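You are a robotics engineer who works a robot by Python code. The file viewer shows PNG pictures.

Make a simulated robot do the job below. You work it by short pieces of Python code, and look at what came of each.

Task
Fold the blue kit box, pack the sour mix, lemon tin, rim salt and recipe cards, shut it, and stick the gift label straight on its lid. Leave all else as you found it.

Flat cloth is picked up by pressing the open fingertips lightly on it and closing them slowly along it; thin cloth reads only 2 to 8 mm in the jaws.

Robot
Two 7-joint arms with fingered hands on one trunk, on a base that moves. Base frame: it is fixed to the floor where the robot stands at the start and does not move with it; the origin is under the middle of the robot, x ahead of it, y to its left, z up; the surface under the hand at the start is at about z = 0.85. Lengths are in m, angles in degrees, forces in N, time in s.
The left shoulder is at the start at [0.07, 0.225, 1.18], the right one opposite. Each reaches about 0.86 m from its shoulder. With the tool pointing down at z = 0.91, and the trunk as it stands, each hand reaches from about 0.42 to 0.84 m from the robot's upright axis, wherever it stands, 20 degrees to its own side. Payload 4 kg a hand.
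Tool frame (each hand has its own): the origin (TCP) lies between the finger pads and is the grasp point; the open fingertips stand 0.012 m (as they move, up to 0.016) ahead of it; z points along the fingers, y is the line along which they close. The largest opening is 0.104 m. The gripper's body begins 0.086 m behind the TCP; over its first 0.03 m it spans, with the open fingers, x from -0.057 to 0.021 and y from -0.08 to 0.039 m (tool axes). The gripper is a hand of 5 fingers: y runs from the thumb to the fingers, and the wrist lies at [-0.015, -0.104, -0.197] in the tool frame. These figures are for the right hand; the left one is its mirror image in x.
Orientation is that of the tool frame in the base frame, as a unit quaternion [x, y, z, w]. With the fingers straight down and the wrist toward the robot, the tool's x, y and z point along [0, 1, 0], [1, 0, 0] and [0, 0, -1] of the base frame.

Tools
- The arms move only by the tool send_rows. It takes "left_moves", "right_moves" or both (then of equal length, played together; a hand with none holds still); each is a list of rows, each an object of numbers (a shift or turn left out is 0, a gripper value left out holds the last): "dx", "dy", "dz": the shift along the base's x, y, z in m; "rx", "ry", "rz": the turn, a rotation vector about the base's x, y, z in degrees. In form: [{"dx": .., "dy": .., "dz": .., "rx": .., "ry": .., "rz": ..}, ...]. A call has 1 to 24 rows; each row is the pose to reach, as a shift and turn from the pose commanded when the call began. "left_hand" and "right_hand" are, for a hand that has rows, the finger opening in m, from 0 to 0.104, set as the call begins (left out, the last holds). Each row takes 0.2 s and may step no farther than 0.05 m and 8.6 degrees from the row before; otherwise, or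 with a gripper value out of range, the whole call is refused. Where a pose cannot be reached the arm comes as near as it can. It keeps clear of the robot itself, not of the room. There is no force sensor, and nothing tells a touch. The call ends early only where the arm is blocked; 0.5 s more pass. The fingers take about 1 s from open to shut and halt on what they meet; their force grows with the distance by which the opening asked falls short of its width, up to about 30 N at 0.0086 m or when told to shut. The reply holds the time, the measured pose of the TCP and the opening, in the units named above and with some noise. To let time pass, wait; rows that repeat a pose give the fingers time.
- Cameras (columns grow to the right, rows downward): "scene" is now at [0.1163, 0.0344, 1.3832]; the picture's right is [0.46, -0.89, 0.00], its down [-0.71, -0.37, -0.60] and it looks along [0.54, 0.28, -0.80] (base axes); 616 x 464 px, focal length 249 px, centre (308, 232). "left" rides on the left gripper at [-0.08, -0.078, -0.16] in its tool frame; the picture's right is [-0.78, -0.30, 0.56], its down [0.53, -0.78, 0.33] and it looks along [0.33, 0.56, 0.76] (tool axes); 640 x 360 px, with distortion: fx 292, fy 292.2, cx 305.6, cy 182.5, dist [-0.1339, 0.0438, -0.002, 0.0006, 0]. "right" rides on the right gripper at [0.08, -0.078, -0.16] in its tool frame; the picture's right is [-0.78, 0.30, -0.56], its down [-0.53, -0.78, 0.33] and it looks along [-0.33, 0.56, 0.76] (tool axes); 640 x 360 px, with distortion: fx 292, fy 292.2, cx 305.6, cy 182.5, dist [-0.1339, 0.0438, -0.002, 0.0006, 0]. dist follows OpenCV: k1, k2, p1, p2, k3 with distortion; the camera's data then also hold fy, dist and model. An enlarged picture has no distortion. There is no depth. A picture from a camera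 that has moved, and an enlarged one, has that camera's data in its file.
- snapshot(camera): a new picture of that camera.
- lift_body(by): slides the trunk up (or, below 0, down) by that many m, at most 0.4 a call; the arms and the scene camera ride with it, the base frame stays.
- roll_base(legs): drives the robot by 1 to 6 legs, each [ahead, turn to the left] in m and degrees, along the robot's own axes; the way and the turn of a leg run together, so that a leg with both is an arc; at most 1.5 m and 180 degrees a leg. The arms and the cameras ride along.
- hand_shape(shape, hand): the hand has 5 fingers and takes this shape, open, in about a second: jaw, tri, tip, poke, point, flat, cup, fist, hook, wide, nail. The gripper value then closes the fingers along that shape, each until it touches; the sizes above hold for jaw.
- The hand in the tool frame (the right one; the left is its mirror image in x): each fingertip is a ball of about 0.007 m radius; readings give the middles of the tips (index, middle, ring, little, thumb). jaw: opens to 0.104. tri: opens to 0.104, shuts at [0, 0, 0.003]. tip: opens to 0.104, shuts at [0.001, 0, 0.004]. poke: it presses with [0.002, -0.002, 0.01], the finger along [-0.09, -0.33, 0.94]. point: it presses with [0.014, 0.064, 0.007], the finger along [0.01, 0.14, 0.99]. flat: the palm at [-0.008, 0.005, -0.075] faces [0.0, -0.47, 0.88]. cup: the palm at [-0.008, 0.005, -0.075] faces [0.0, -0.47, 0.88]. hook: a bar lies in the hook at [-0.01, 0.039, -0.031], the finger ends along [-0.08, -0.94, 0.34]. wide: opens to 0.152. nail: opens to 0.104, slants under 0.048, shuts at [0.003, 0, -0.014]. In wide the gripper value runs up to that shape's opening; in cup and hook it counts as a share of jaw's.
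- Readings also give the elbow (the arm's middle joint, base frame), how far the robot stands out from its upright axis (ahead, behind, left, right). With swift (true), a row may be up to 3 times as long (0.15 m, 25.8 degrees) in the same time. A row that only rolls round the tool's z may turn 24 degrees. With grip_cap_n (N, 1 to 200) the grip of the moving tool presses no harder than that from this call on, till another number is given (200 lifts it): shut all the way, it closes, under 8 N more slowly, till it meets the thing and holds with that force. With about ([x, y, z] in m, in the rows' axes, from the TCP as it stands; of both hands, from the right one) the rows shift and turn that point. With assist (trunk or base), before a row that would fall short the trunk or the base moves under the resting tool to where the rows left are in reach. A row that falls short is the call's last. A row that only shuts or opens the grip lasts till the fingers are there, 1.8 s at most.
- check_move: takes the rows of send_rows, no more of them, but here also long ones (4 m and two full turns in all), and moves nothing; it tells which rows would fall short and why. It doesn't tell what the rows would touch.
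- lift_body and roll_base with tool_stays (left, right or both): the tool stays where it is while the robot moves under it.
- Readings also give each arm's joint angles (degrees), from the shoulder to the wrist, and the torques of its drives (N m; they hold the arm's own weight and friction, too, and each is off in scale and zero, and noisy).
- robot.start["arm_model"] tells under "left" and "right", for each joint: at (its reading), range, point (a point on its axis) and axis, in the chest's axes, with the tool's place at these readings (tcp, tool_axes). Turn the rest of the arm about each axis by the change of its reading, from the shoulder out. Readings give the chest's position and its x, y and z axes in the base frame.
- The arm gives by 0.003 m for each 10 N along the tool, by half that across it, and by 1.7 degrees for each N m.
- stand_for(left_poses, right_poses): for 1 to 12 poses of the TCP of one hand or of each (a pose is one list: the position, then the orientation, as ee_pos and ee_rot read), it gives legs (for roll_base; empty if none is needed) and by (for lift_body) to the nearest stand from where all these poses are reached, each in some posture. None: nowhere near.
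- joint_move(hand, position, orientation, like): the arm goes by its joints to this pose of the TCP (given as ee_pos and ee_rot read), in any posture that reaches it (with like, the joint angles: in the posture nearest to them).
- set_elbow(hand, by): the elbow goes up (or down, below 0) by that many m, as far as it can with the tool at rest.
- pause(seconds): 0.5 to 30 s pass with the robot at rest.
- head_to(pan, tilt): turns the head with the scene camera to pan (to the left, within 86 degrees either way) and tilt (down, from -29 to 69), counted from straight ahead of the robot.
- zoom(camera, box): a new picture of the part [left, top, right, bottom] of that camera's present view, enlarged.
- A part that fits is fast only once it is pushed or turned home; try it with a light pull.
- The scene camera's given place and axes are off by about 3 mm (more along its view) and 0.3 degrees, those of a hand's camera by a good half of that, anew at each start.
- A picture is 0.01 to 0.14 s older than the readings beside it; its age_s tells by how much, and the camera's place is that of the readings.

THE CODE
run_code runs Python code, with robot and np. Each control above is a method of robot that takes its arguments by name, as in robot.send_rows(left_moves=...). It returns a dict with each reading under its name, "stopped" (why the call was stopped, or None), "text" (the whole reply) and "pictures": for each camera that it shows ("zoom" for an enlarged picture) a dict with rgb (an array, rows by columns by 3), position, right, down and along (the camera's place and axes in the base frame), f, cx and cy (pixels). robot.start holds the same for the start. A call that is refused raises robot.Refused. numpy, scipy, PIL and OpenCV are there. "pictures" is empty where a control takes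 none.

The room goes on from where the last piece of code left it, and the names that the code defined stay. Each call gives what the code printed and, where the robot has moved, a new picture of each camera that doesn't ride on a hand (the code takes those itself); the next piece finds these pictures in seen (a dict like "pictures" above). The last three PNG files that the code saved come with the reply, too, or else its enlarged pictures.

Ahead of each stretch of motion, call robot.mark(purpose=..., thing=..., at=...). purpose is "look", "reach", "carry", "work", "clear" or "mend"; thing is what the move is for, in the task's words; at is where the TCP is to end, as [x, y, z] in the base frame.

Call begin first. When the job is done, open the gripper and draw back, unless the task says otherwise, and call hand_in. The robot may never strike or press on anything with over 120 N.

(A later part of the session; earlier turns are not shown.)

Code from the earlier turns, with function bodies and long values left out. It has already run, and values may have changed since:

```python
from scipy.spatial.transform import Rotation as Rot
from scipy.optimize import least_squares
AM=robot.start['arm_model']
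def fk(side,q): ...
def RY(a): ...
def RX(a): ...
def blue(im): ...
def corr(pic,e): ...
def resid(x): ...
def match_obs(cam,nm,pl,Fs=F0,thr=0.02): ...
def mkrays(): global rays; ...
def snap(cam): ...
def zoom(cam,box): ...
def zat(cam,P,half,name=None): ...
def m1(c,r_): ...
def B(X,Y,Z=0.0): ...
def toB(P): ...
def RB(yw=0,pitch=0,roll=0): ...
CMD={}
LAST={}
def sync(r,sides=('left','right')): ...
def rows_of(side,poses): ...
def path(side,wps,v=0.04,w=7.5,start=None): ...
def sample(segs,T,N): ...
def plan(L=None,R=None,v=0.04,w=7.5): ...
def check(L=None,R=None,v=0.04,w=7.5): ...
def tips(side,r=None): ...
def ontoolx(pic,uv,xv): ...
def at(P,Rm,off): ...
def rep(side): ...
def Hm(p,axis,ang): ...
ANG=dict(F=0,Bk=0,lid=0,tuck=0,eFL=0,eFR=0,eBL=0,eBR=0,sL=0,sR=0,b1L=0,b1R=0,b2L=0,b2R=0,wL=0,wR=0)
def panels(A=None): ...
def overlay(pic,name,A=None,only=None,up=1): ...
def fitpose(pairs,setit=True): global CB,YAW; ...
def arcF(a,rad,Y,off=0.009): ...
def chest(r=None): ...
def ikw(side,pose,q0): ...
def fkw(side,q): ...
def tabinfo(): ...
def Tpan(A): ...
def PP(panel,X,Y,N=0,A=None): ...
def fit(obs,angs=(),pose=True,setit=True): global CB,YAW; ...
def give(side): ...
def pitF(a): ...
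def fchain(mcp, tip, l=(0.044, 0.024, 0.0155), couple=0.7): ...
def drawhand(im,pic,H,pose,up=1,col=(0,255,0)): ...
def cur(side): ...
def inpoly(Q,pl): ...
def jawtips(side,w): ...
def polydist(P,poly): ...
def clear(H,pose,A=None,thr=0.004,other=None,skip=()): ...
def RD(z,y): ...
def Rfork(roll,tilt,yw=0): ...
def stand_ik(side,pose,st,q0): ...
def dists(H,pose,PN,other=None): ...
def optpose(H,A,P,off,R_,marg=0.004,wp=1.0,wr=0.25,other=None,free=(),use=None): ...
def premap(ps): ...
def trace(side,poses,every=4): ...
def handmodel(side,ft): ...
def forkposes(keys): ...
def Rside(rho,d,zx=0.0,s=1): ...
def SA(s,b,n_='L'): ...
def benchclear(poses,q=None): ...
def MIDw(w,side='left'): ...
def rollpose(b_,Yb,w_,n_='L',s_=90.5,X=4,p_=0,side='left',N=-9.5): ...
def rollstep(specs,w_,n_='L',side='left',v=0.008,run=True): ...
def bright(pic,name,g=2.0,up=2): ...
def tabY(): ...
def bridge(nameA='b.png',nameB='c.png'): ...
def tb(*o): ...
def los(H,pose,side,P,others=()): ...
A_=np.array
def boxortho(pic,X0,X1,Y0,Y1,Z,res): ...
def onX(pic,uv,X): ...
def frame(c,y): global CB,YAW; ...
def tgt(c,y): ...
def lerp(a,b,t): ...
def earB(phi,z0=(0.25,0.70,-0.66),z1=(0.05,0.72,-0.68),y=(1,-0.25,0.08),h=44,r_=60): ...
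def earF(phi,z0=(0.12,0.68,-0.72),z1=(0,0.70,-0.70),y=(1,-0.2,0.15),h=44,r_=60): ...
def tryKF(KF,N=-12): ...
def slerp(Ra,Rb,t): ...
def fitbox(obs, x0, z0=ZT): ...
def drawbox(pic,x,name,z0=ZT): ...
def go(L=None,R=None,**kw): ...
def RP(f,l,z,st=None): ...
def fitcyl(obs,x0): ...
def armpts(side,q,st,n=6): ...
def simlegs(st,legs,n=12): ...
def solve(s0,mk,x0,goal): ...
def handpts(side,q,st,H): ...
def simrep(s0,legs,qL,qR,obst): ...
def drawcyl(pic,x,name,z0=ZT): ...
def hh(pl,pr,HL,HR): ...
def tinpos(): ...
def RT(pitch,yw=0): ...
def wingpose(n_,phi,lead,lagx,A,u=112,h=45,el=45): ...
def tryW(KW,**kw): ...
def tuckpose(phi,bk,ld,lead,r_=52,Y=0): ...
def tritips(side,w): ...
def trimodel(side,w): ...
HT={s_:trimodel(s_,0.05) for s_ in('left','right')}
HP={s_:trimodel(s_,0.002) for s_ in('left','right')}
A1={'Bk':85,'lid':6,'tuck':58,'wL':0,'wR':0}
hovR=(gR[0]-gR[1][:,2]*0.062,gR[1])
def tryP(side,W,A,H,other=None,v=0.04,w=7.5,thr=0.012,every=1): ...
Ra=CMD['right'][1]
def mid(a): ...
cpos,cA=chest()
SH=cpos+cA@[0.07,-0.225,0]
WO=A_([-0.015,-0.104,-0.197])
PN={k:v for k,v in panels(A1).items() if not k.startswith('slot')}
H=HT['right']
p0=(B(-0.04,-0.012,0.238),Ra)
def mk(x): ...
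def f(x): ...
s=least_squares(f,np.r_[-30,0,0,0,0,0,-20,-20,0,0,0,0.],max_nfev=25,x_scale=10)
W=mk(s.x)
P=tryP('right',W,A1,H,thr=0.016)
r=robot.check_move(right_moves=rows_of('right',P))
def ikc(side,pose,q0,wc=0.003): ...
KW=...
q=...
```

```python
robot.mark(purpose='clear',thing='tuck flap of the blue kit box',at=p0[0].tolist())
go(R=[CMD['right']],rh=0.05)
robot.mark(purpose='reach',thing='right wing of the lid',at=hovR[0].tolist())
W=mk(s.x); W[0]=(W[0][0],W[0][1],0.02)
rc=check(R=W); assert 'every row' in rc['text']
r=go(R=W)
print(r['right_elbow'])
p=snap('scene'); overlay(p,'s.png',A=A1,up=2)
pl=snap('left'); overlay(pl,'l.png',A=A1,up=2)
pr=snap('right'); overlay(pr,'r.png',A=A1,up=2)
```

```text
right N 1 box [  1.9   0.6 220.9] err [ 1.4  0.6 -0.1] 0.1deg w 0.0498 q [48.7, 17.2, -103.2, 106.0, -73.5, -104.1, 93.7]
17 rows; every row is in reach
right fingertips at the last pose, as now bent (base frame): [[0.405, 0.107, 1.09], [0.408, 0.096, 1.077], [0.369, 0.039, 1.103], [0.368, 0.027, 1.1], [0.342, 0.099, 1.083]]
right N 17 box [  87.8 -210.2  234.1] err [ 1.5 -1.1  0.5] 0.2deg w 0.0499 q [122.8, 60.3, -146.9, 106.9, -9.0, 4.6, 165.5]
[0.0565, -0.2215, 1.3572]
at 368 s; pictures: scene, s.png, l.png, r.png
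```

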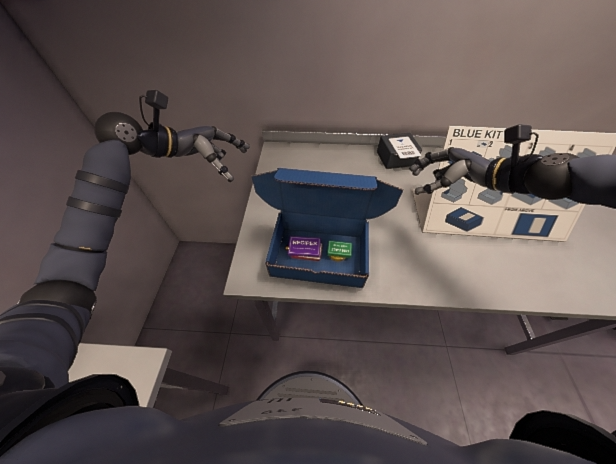

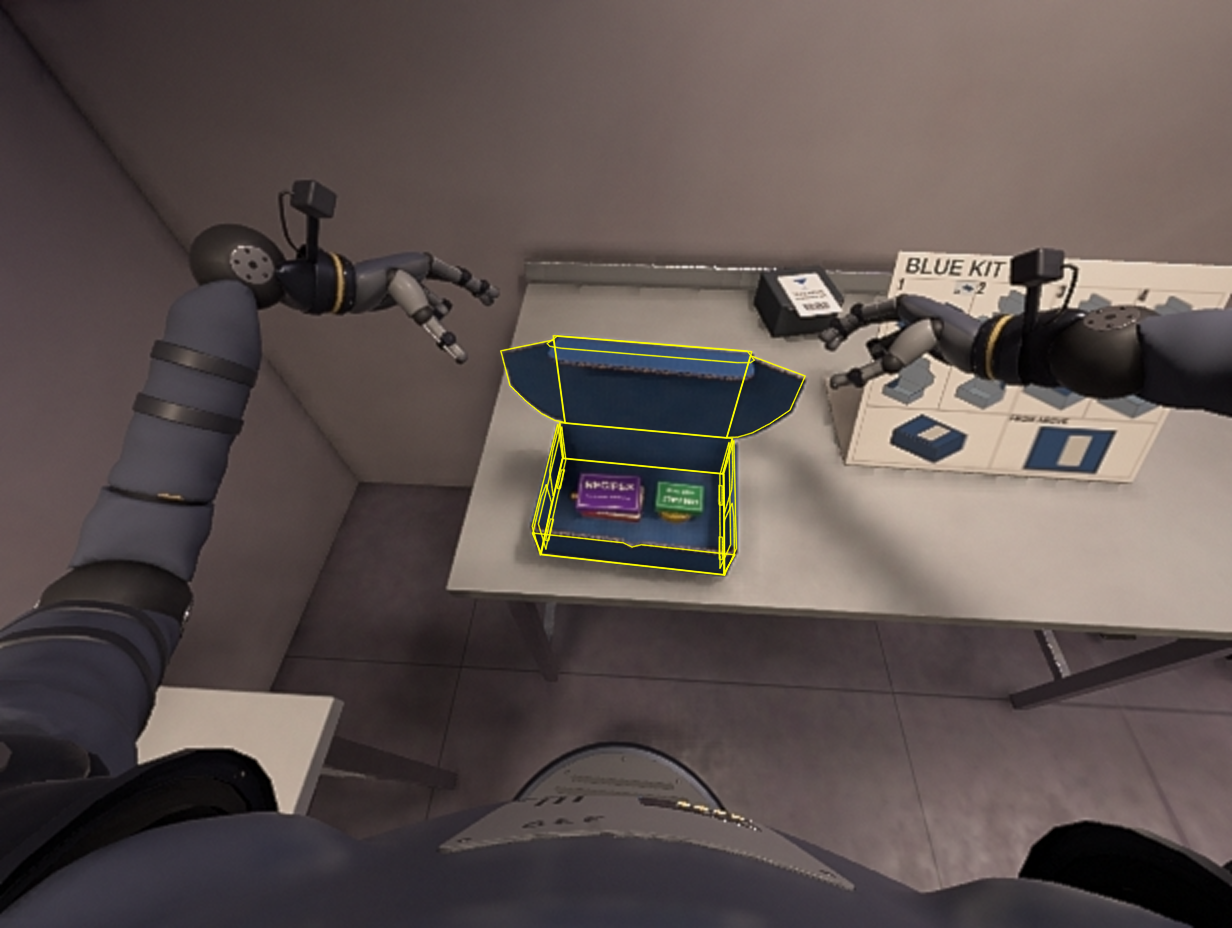

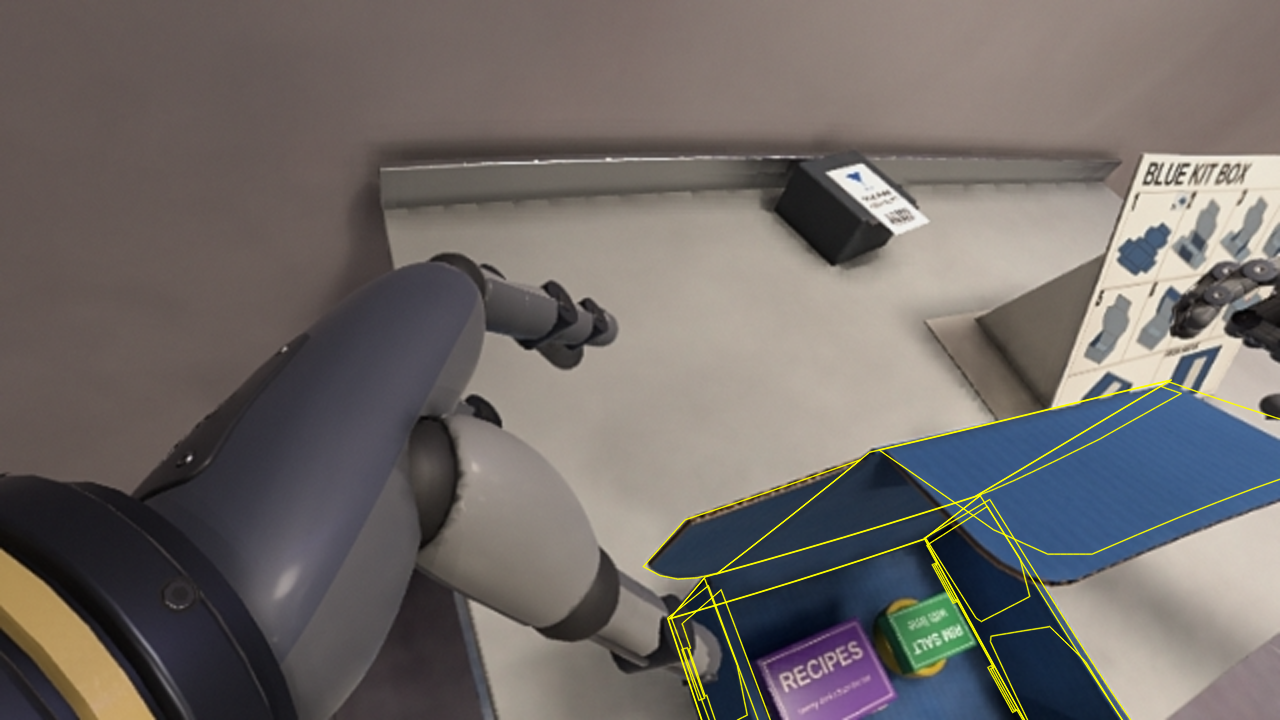

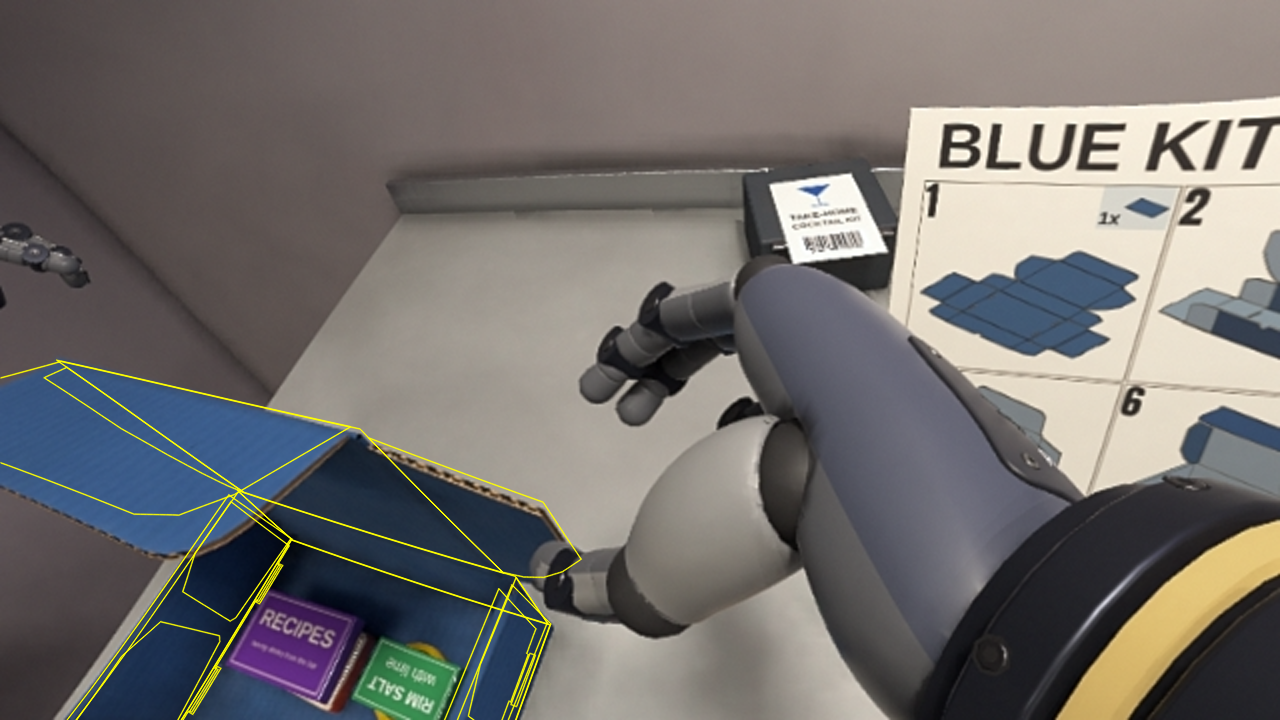

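```python
obs=[(pl,A_([881,450])/2,'lid',(320,115)),(pl,A_([1170,382])/2,'lid',(320,-115)),(pr,A_([357,432])/2,'lid',(320,-115)),(pr,A_([60,363])/2,'lid',(320,115)),
(pl,A_([1058,585])/2,'tuck',(392.6,90)),(pr,A_([160,556])/2,'tuck',(392.6,-90)),
(pl,A_([688,519])/2,'wL',(289.3,184)),(pl,A_([646,566])/2,'wL',(228.3,183.5)),(pr,A_([541,508])/2,'wR',(289.3,-184)),(pr,A_([575,560])/2,'wR',(228.3,-183.5))]
ANG.update(A1)
fit(obs,('lid','tuck','wL','wR'),pose=False)
overlay(pl,'l.png',up=2); overlay(pr,'r.png',up=2)
z=zat('scene',B(0.03,0,0.11),110); overlay(z,'s.png',up=2)
```

```text
pose [0.2827 0.304  1.4245] {'lid': np.float64(6.0), 'tuck': np.float64(71.3), 'wL': np.float64(0.1), 'wR': np.float64(1.4)} res [-5.5  1.3 -0.4 -1.   1.6 -0.8 -1.7 -1.5  2.   2.4 -0.4 -0.1 -1.6  0.7
 -1.8  0.5  0.3 -0.4  2.4  1.4]
at 370 s; pictures: l.png, r.png, s.png
```

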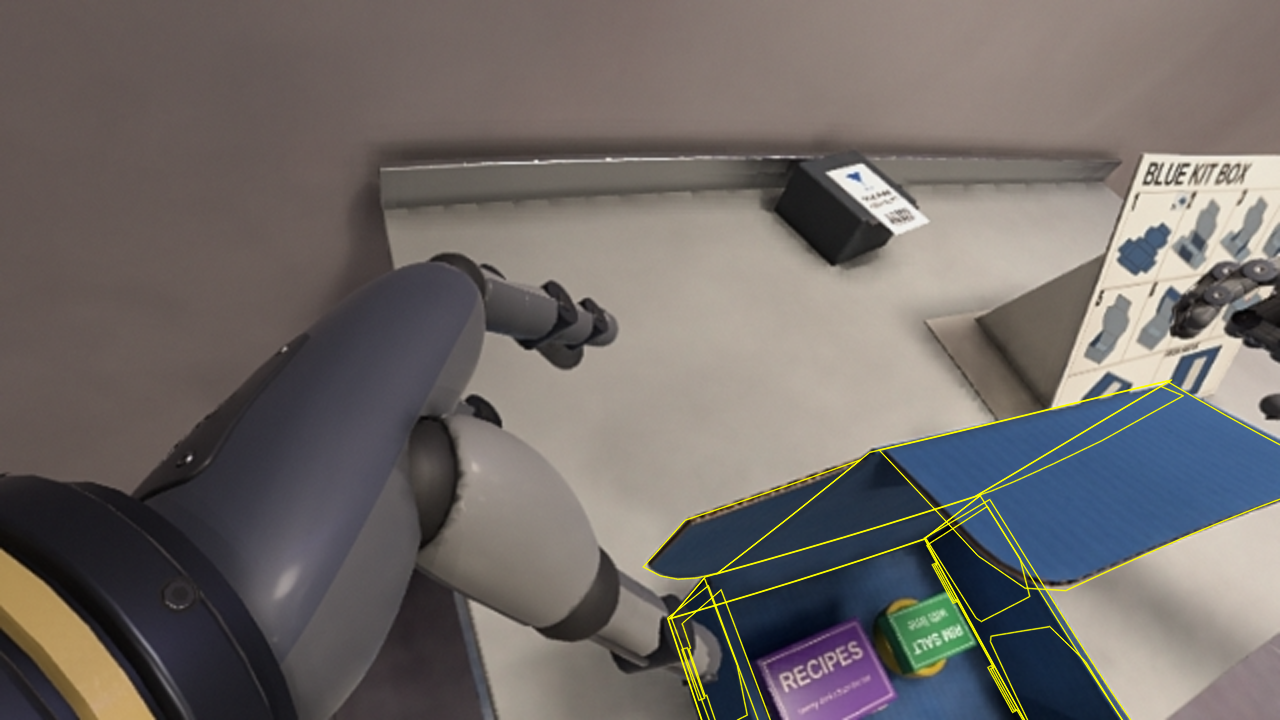

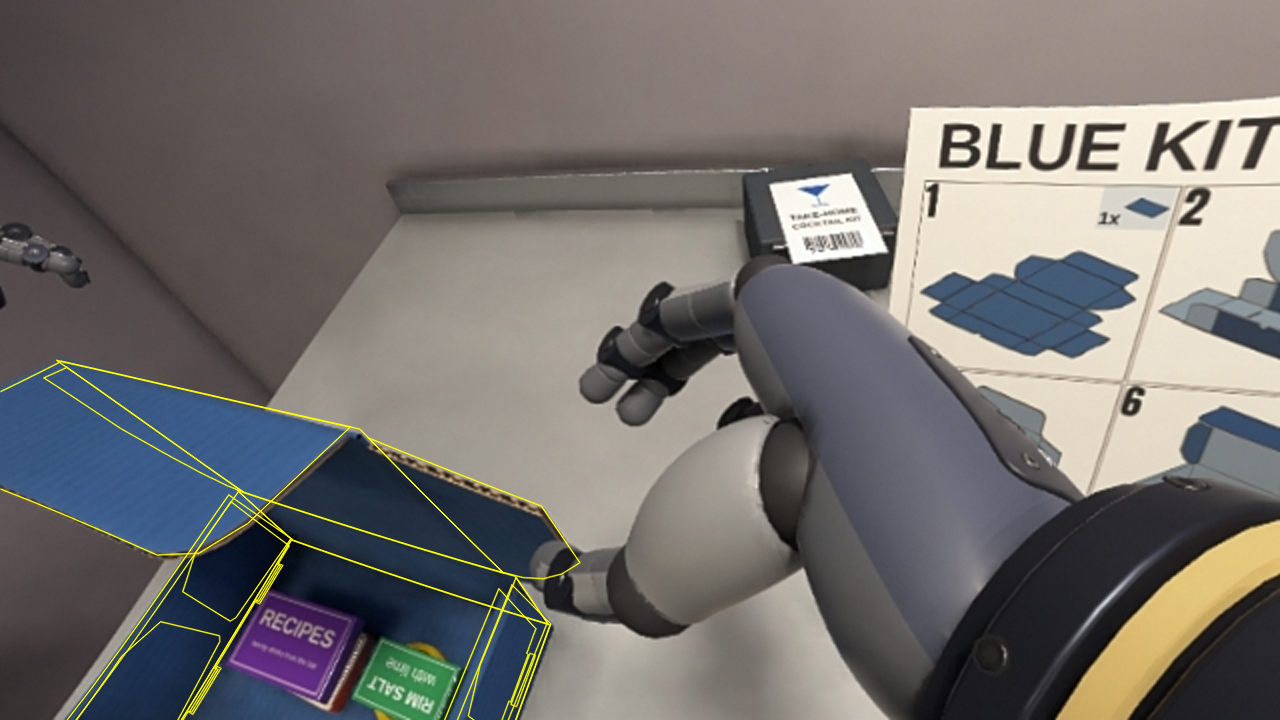

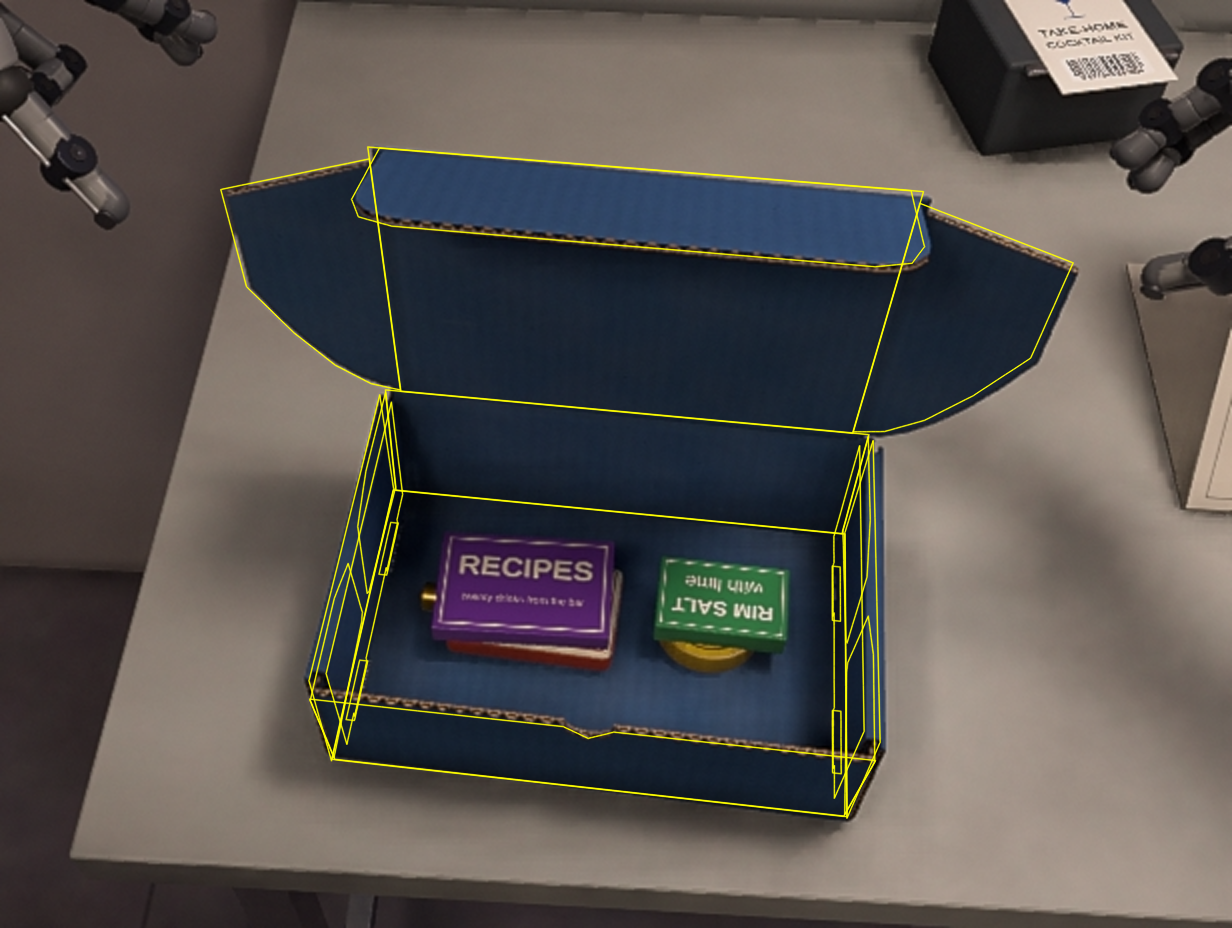

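```python
ANG.update(tuck=71.3,wL=0,wR=0,lid=6,Bk=85,F=86)
KW=[(0,0,0,85,6,42),(12,8,0,85,6,42),(25,6,0,85,6,42),(45,0,5,85,6,42),(70,-4,15,85,6,42),(96,-6,23,86,6,42),(97,-6,23,88,16,46),(96,-6,23,89,28,52),(95,-6,23,89,39,58)]
def kwposes(KW,**kw):
    out=[]
    for phi,lead,lagx,bk,ld,el in KW:
        A={'Bk':bk,'lid':ld,'wL':phi,'wR':phi}
        out.append((wingpose('L',phi,lead,lagx,A,el=el,**kw),wingpose('R',phi,lead,lagx,A,el=el,**kw),A))
    return out
KP=kwposes(KW)
q=LAST['r']['right_joint angles']; qL=LAST['r']['left_joint angles']
for pl_,pr_,A in KP:
    q,e=ikw('right',pr_,q); qL,e2=ikw('left',pl_,qL)
    print(A['wL'],A['lid'],np.round(toB(pr_[0])*1000),np.round(q).astype(int),round(e,2),np.round(qL).astype(int),round(e2,2),'hh %.3f'%hh(pl_,pr_,HP['left'],HP['right']),clear(HP['right'],pr_,A,0.015,skip=('wR',)),'|',clear(HP['right'],pr_,A,0.003,skip=[k for k in panels(A) if k!='wR']))
rc=check(L=[k[0] for k in KP],R=[k[1] for k in KP]); print(rc['text'])
```

```text
0 6 [  87. -163.  192.] [ 109   56 -137  107  -11   -4  166] 0.0 [ 27  34 -14 100  67 -64  33] 0.0 hh 0.293  | wR:t3=0 wR:i3=0 wR:m3=0
12 6 [  77. -162.  192.] [ 111   54 -140  121    1  -35  167] 0.0 [ 17  26  -9 115  39 -66  56] 0.0 hh 0.297  | wR:m3=-1 wR:t3=0 wR:i3=0
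25 6 [  66. -158.  192.] [ 106   53 -134  127    7  -53  168] 0.0 [ 13  21  -9 122  22 -70  67] 0.0 hh 0.288  | wR:m3=-1 wR:t3=0 wR:i3=0
45 6 [  53. -149.  192.] [  96   51 -121  130   14  -69  168] 0.0 [ 11  14 -11 127   8 -78  76] 0.0 hh 0.257  | wR:t3=0 wR:i3=0 wR:m3=0
70 6 [  42. -133.  191.] [ 75  47 -96 131  18 -88 168] 0.0 [ 11   5 -15 129  -8 -87  87] 0.0 hh 0.214  | wR:t3=-1 wR:i3=-1 wR:m3=0 wR:t2=3
96 6 [  36. -112.  190.] [  53   33  -74  127    8 -111  168] 0.23 [  9  -5 -23 127 -30 -92 103] 0.0 hh 0.106  | wR:t3=-2 wR:i3=-2 wR:t2=-2 wR:m3=-1
97 16 [  11. -111.  178.] [  36   29  -68  129  -16 -111  161] 0.0 [ -1  -1 -27 130 -36 -80 111] 0.0 hh 0.099  | wR:i3=-2 wR:t3=-1 wR:m3=-1 wR:t2=-1
96 28 [ -11. -112.  159.] [  32   32  -76  130  -29 -107  167] 0.0 [-10   4 -29 131 -42 -68 122] 0.0 hh 0.106 tuck:t1=10 tuck:t2=14 | wR:i3=-2 wR:t3=-1 wR:m3=0 wR:t2=0
95 39 [ -24. -113.  140.] [  24   32  -76  127  -40 -102  168] 0.0 [-15   8 -30 129 -49 -58 131] 0.0 hh 0.112 tuck:t1=3 tuck:t2=8 | wR:i3=-2 wR:t3=-1 wR:m3=0 wR:t2=0
15 rows; every row is in reach
left fingertips at the last pose, as now bent (base frame): [[0.281, 0.468, 0.993], [0.276, 0.469, 0.975], [0.196, 0.43, 0.987], [0.185, 0.432, 0.978], [0.235, 0.36, 0.999]]
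right fingertips at the last pose, as now bent (base frame): [[0.281, 0.164, 0.995], [0.276, 0.162, 0.979], [0.204, 0.173, 0.986], [0.194, 0.171, 0.978], [0.251, 0.222, 0.994]]
every row is in reach
left fingertips at the last pose, as now bent (base frame): [[0.281, 0.468, 0.993], [0.276, 0.469, 0.975], [0.196, 0.43, 0.987], [0.185, 0.432, 0.978], [0.235, 0.36, 0.999]]
right fingertips at the last pose, as now bent (base frame): [[0.281, 0.164, 0.995], [0.276, 0.162, 0.979], [0.204, 0.173, 0.986], [0.194, 0.171, 0.978], [0.251, 0.222, 0.994]]
at 372 s; pictures: scene
```

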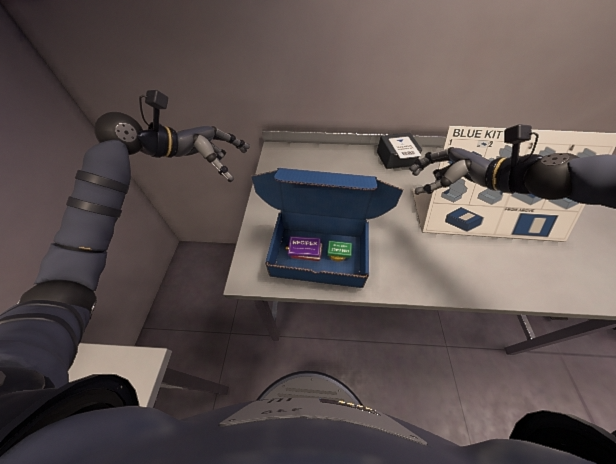

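```python
def nullsweep(side,pose,q0,sgn,n=60,st=4):
    c,A=chest(); q=np.array(q0,float); prev=None; rg=np.array(AM[side]['range'])
    P_=A.T@(pose[0]-c); Rm=A.T@pose[1]
    def e6(q):
        p,R,_=fk(side,q); return np.r_[(p-P_),Rot.from_matrix(R@Rm.T).as_rotvec()*0.2]
    for k in range(n):
        for it in range(4):
            J=np.stack([(e6(q+np.eye(7)[i]*0.01)-e6(q))/0.01 for i in range(7)],1); q=q-np.linalg.pinv(J,1e-4)@e6(q)
        nv=np.linalg.svd(J)[2][-1]
        if prev is None:
            if (fk(side,q+nv)[2][3][2]-fk(side,q)[2][3][2])*sgn<0: nv=-nv
        elif nv@prev<0: nv=-nv
        prev=nv
        if k%5==0: print(np.round(q).astype(int),np.round(c+A@fk(side,q)[2][3],3),'LIM' if ((q<rg[:,0])|(q>rg[:,1])).any() else '')
        q=q+nv*st
nullsweep('right',hovR,LAST['r']['right_joint angles'],-1,70)
print()
qg,_=ikw('right',KP[0][1],LAST['r']['right_joint angles'])
nullsweep('right',KP[0][1],qg,-1,70)
```

```text
[ 123   60 -147  107   -9    4  166] [ 0.056 -0.224  1.359] LIM
[ 122   61 -145  107  -23    4  179] [ 0.055 -0.226  1.355] LIM
[ 120   62 -143  107  -38    5  193] [ 0.053 -0.229  1.349] LIM
[ 118   63 -140  107  -52    6  206] [ 0.05  -0.232  1.341] LIM
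[ 114   65 -133  107  -66    9  218] [ 0.046 -0.237  1.327] LIM
[ 105   68 -122  107  -76   13  226] [ 0.04  -0.243  1.305] LIM
[  94   70 -108  107  -83   18  229] [ 0.035 -0.248  1.282] LIM
[ 82  71 -94 107 -87  22 230] [ 0.03  -0.249  1.26 ] LIM
[ 70  70 -79 107 -90  26 230] [ 0.026 -0.249  1.238] LIM
[ 58  69 -64 107 -93  31 230] [ 0.022 -0.247  1.214] LIM
[ 46  66 -49 107 -96  37 229] [ 0.018 -0.241  1.186] LIM
[  36   61  -35  107 -100   44  228] [ 0.015 -0.229  1.151] LIM
[  29   53  -21  107 -104   53  225] [ 0.013 -0.206  1.11 ] LIM
[  24   43  -10  107 -110   63  221] [ 0.015 -0.17   1.067] LIM

[ 109   56 -137  107  -11   -4  166] [ 0.09  -0.206  1.33 ] 
[ 108   57 -135  107    3   -4  151] [ 0.089 -0.208  1.325] 
[ 107   57 -133  107   17   -5  137] [ 0.087 -0.211  1.32 ] 
[ 105   58 -131  107   30   -5  122] [ 0.084 -0.213  1.314] 
[ 102   59 -127  107   43   -6  108] [ 0.082 -0.216  1.306] 
[  98   61 -122  107   55   -8   94] [ 0.077 -0.221  1.293] 
[  91   63 -112  107   64  -12   82] [ 0.07  -0.226  1.273] 
[ 80  64 -99 107  69 -17  74] [ 0.062 -0.23   1.248] 
[ 69  64 -84 107  71 -22  68] [ 0.054 -0.231  1.222] 
[ 57  63 -70 107  71 -27  64] [ 0.046 -0.228  1.194] 
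[ 46  60 -55 107  70 -33  59] [ 0.038 -0.221  1.162] 
[ 36  55 -41 107  69 -40  55] [ 0.03  -0.208  1.126] 
[ 28  48 -28 107  66 -49  50] [ 0.021 -0.183  1.086] 
[ 23  38 -16 107  62 -59  44] [ 0.015 -0.146  1.045]
at 372 s; pictures: none, as the robot has not moved
```

```python
robot.mark(purpose='reach',thing='wings of the lid',at=KP[0][1][0].tolist())
for t in (0.3,0.6,1.0):
    ps=(CMD['right'][0]+t*(KP[0][1][0]-CMD['right'][0]),KP[0][1][1]); print(clear(HT['right'],ps,ANG,0.015))
    ps=(CMD['left'][0]+t*(KP[0][0][0]-CMD['left'][0]),KP[0][0][1]); print(clear(HT['left'],ps,ANG,0.015))
rc=check(L=[KP[0][0]],R=[KP[0][1]],v=0.02); assert 'every row' in rc['text']
r=go(L=[KP[0][0]],R=[KP[0][1]],lh=0.05,v=0.02)
print(r['right_elbow'])
nullsweep('right',KP[0][1],r['right_joint angles'],-1,70)
```

```text
wR:rk=13 wR:r2=13 wR:r1=15
wL:rk=13 wL:r2=13 wL:r1=15
4 rows; every row is in reach
left fingertips at the last pose, as now bent (base frame): [[0.423, 0.462, 1.05], [0.424, 0.473, 1.036], [0.356, 0.526, 1.063], [0.355, 0.539, 1.058], [0.306, 0.466, 1.042]]
right fingertips at the last pose, as now bent (base frame): [[0.406, 0.153, 1.048], [0.408, 0.142, 1.036], [0.369, 0.085, 1.062], [0.368, 0.073, 1.058], [0.341, 0.145, 1.041]]
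left N 4 box [ 85.9 162.3 192.3] err [-1.  -0.7  0.1] 0.1deg w 0.049 q [26.6, 34.0, -14.0, 100.5, 67.4, -63.5, 33.3]
right N 4 box [  86.5 -163.7  192.2] err [-0.4 -0.7  0. ] 0.3deg w 0.0499 q [108.0, 56.9, -135.0, 107.4, 9.8, -4.2, 144.3]
[0.0886, -0.2068, 1.3234]
[ 108   57 -135  107   10   -4  144] [ 0.087 -0.208  1.323] 
[ 106   58 -133  107   23   -5  130] [ 0.085 -0.21   1.318] 
[ 104   59 -130  107   37   -5  115] [ 0.082 -0.213  1.311] 
[ 101   60 -126  107   50   -7  101] [ 0.079 -0.217  1.302] 
[  96   62 -119  107   61   -9   88] [ 0.074 -0.222  1.287] 
[  87   63 -107  107   68  -14   77] [ 0.066 -0.227  1.264] 
[ 76  64 -93 107  71 -19  70] [ 0.058 -0.229  1.238] 
[ 64  64 -79 107  72 -24  66] [ 0.05  -0.229  1.211] 
[ 53  62 -64 107  71 -29  61] [ 0.042 -0.225  1.182] 
[ 42  58 -49 107  70 -36  57] [ 0.034 -0.216  1.149] 
[ 33  53 -36 107  68 -43  53] [ 0.025 -0.199  1.111] 
[ 26  45 -23 107  65 -52  47] [ 0.018 -0.17   1.07 ] 
[ 22  34 -12 107  61 -62  41] [ 0.013 -0.127  1.03 ] 
[ 20  23  -2 107  55 -73  34] [ 0.013 -0.074  1.   ]
at 375 s; pictures: scene
```

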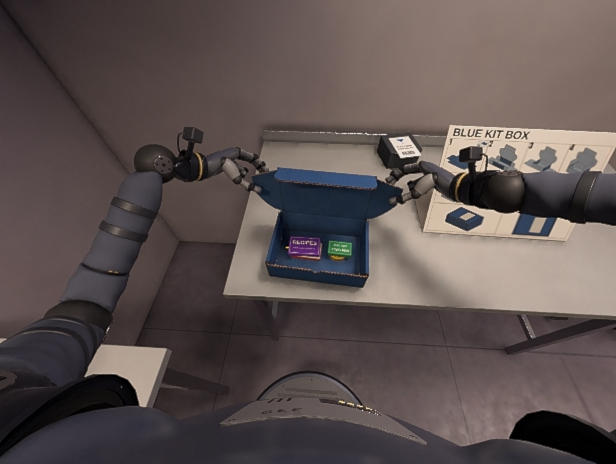

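```python
r=robot.set_elbow(hand='right',by=-0.25); LAST['r']=r
print(r['stopped'],r['right_joint angles'],r['right_elbow'],np.round((A_(r['right_ee_pos'])-CMD['right'][0])*1000,1))
pl=snap('left'); overlay(pl,'l.png',up=2); pr=snap('right'); overlay(pr,'r.png',up=2)
z=zat('scene',B(0.03,0,0.13),120); overlay(z,'s.png',up=2)
rep('left');rep('right')
```

```text
None [46.5, 60.1, -56.1, 107.1, 70.4, -32.7, 59.0] [0.0378, -0.2198, 1.1647] [ 0.6 -0.2 -2.2]
left tips box [[118.0, 153.6, 196.3], [53.6, 159.6, 189.5]] tool [[-0.0087, 0.0319, 0.0038], [-0.0005, -0.0327, 0.0031]] tq [12.98, 4.24, 4.49, 5.46, 0.45, 0.85, 0.0]
right tips box [[120.0, -153.8, 194.7], [54.5, -161.7, 187.8]] tool [[0.0093, 0.0326, 0.0041], [-0.0001, -0.0331, 0.0022]] tq [12.4, 6.79, 7.53, 2.67, 0.04, 0.98, -0.16]
at 378 s; pictures: scene, l.png, r.png, s.png
```

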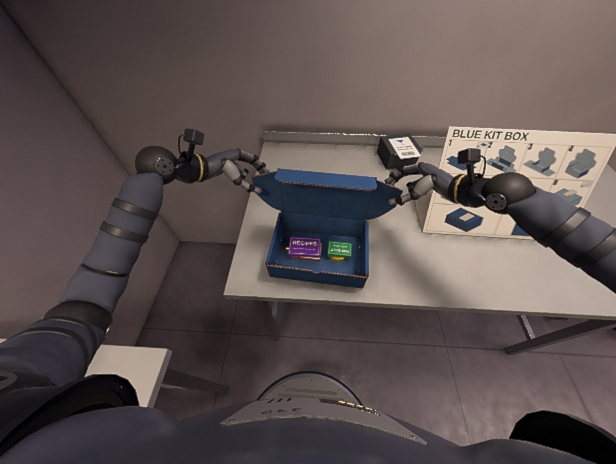

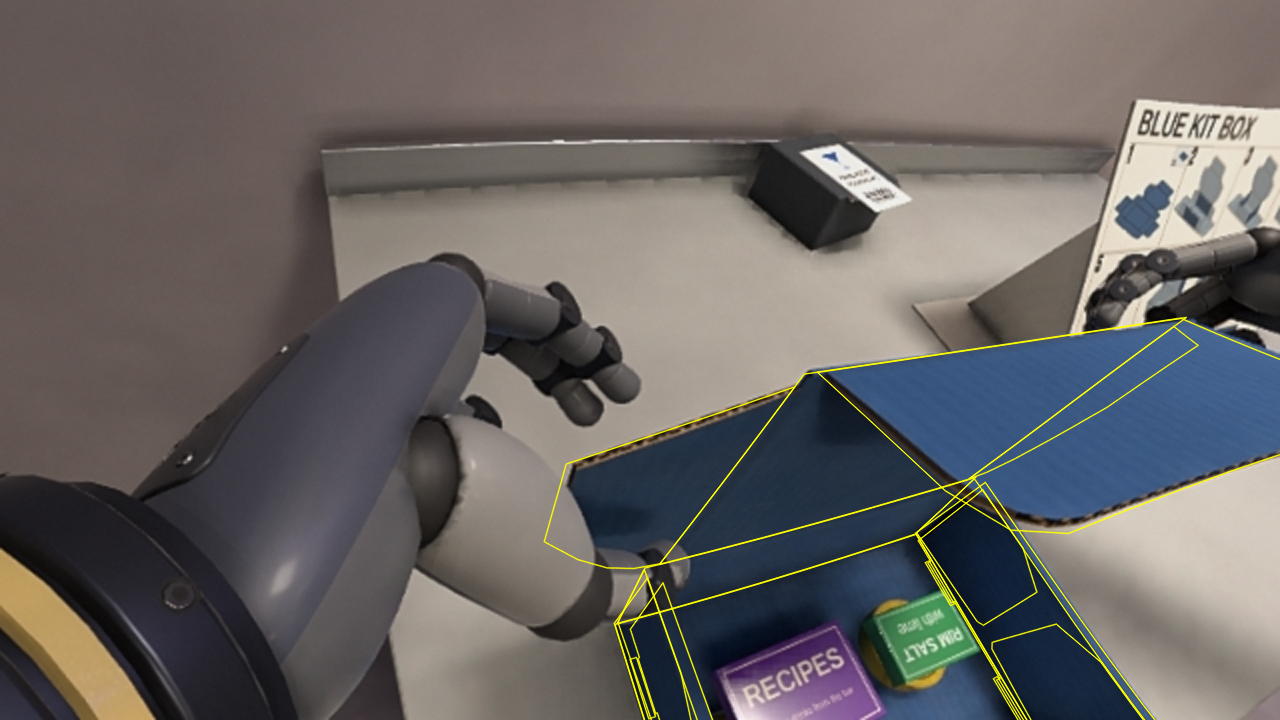

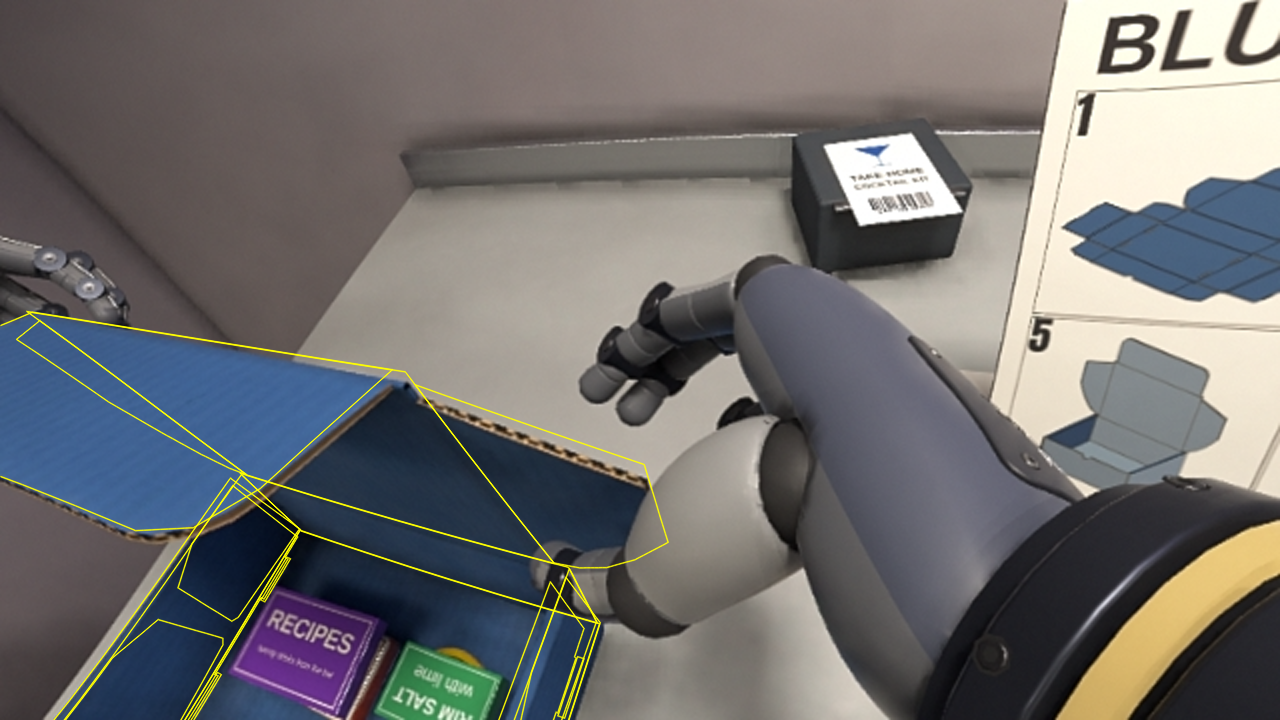

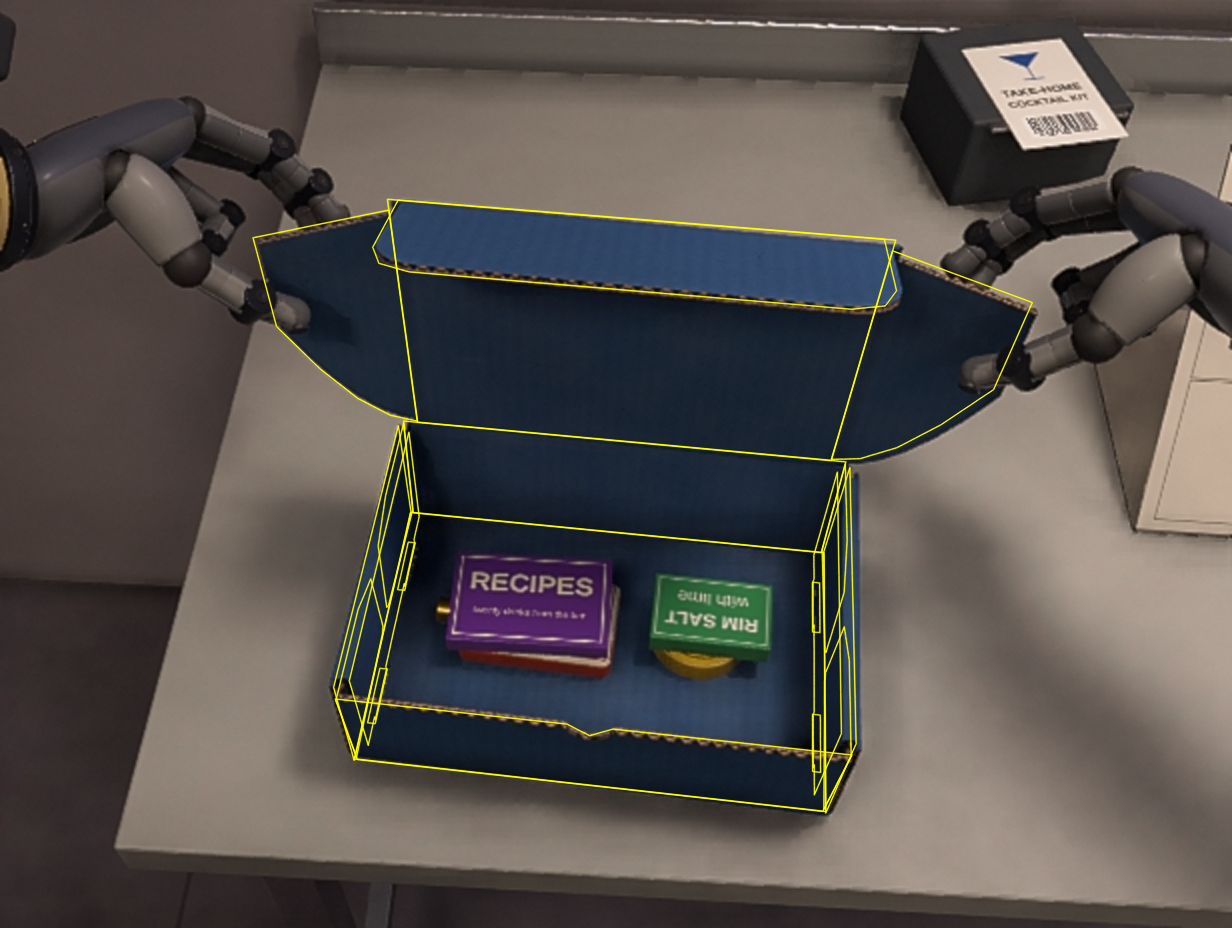

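```python
rc=check(L=[k[0] for k in KP[1:]],R=[k[1] for k in KP[1:]]); assert 'every row' in rc['text']
robot.mark(purpose='work',thing='wings of the lid',at=KP[5][1][0].tolist())
r=go(L=[CMD['left']],R=[CMD['right']],lh=0.0,rh=0.0,grip_cap_n=25)
r=go(L=[k[0] for k in KP[1:4]],R=[k[1] for k in KP[1:4]],w=6)
A=KP[3][2]
pl=snap('left'); overlay(pl,'l.png',A,up=2); pr=snap('right'); overlay(pr,'r.png',A,up=2)
z=zat('scene',B(0.03,0,0.13),120); overlay(z,'s.png',A,up=2)
rep('left');rep('right')
```

```text
13 rows; every row is in reach
left fingertips at the last pose, as now bent (base frame): [[0.273, 0.444, 0.995], [0.267, 0.444, 0.979], [0.196, 0.43, 0.987], [0.186, 0.432, 0.979], [0.246, 0.384, 0.995]]
right fingertips at the last pose, as now bent (base frame): [[0.281, 0.164, 0.995], [0.276, 0.162, 0.979], [0.204, 0.173, 0.986], [0.194, 0.171, 0.978], [0.251, 0.222, 0.994]]
left N 1 box [ 85.8 161.9 192.2] err [-1.1 -1.1  0. ] 0.2deg w 0.0 q [26.3, 34.1, -14.2, 100.5, 67.4, -63.0, 33.1]
right N 1 box [  87.6 -162.8  190.2] err [ 0.7  0.2 -2. ] 0.3deg w 0.0 q [46.5, 60.1, -56.2, 107.1, 70.4, -32.5, 59.1]
left N 7 box [ 53.2 154.5 192.7] err [-0.2  5.4  1.1] 0.7deg w 0.0 q [12.1, 19.2, -13.8, 126.9, 9.1, -77.4, 82.0]
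right N 7 box [  54. -154.  193.] err [ 0.8 -4.8  1.4] 0.9deg w 0.0 q [29.7, 45.9, -44.9, 130.2, 8.4, -78.2, 121.8]
left tips box [[63.0, 147.3, 200.3], [47.5, 150.5, 189.2]] tool [[-0.0136, 0.0021, 0.0039], [0.0034, -0.0068, 0.0019]] tq [9.76, -1.23, -1.47, 7.53, 1.83, 1.91, 0.01]
right tips box [[62.9, -150.4, 197.8], [49.6, -152.0, 189.2]] tool [[0.0094, 0.0041, 0.0032], [-0.0039, -0.0044, 0.0016]] tq [10.01, 0.71, 3.13, 5.67, 0.32, 1.86, -0.01]
at 383 s; pictures: scene, l.png, r.png, s.png
```

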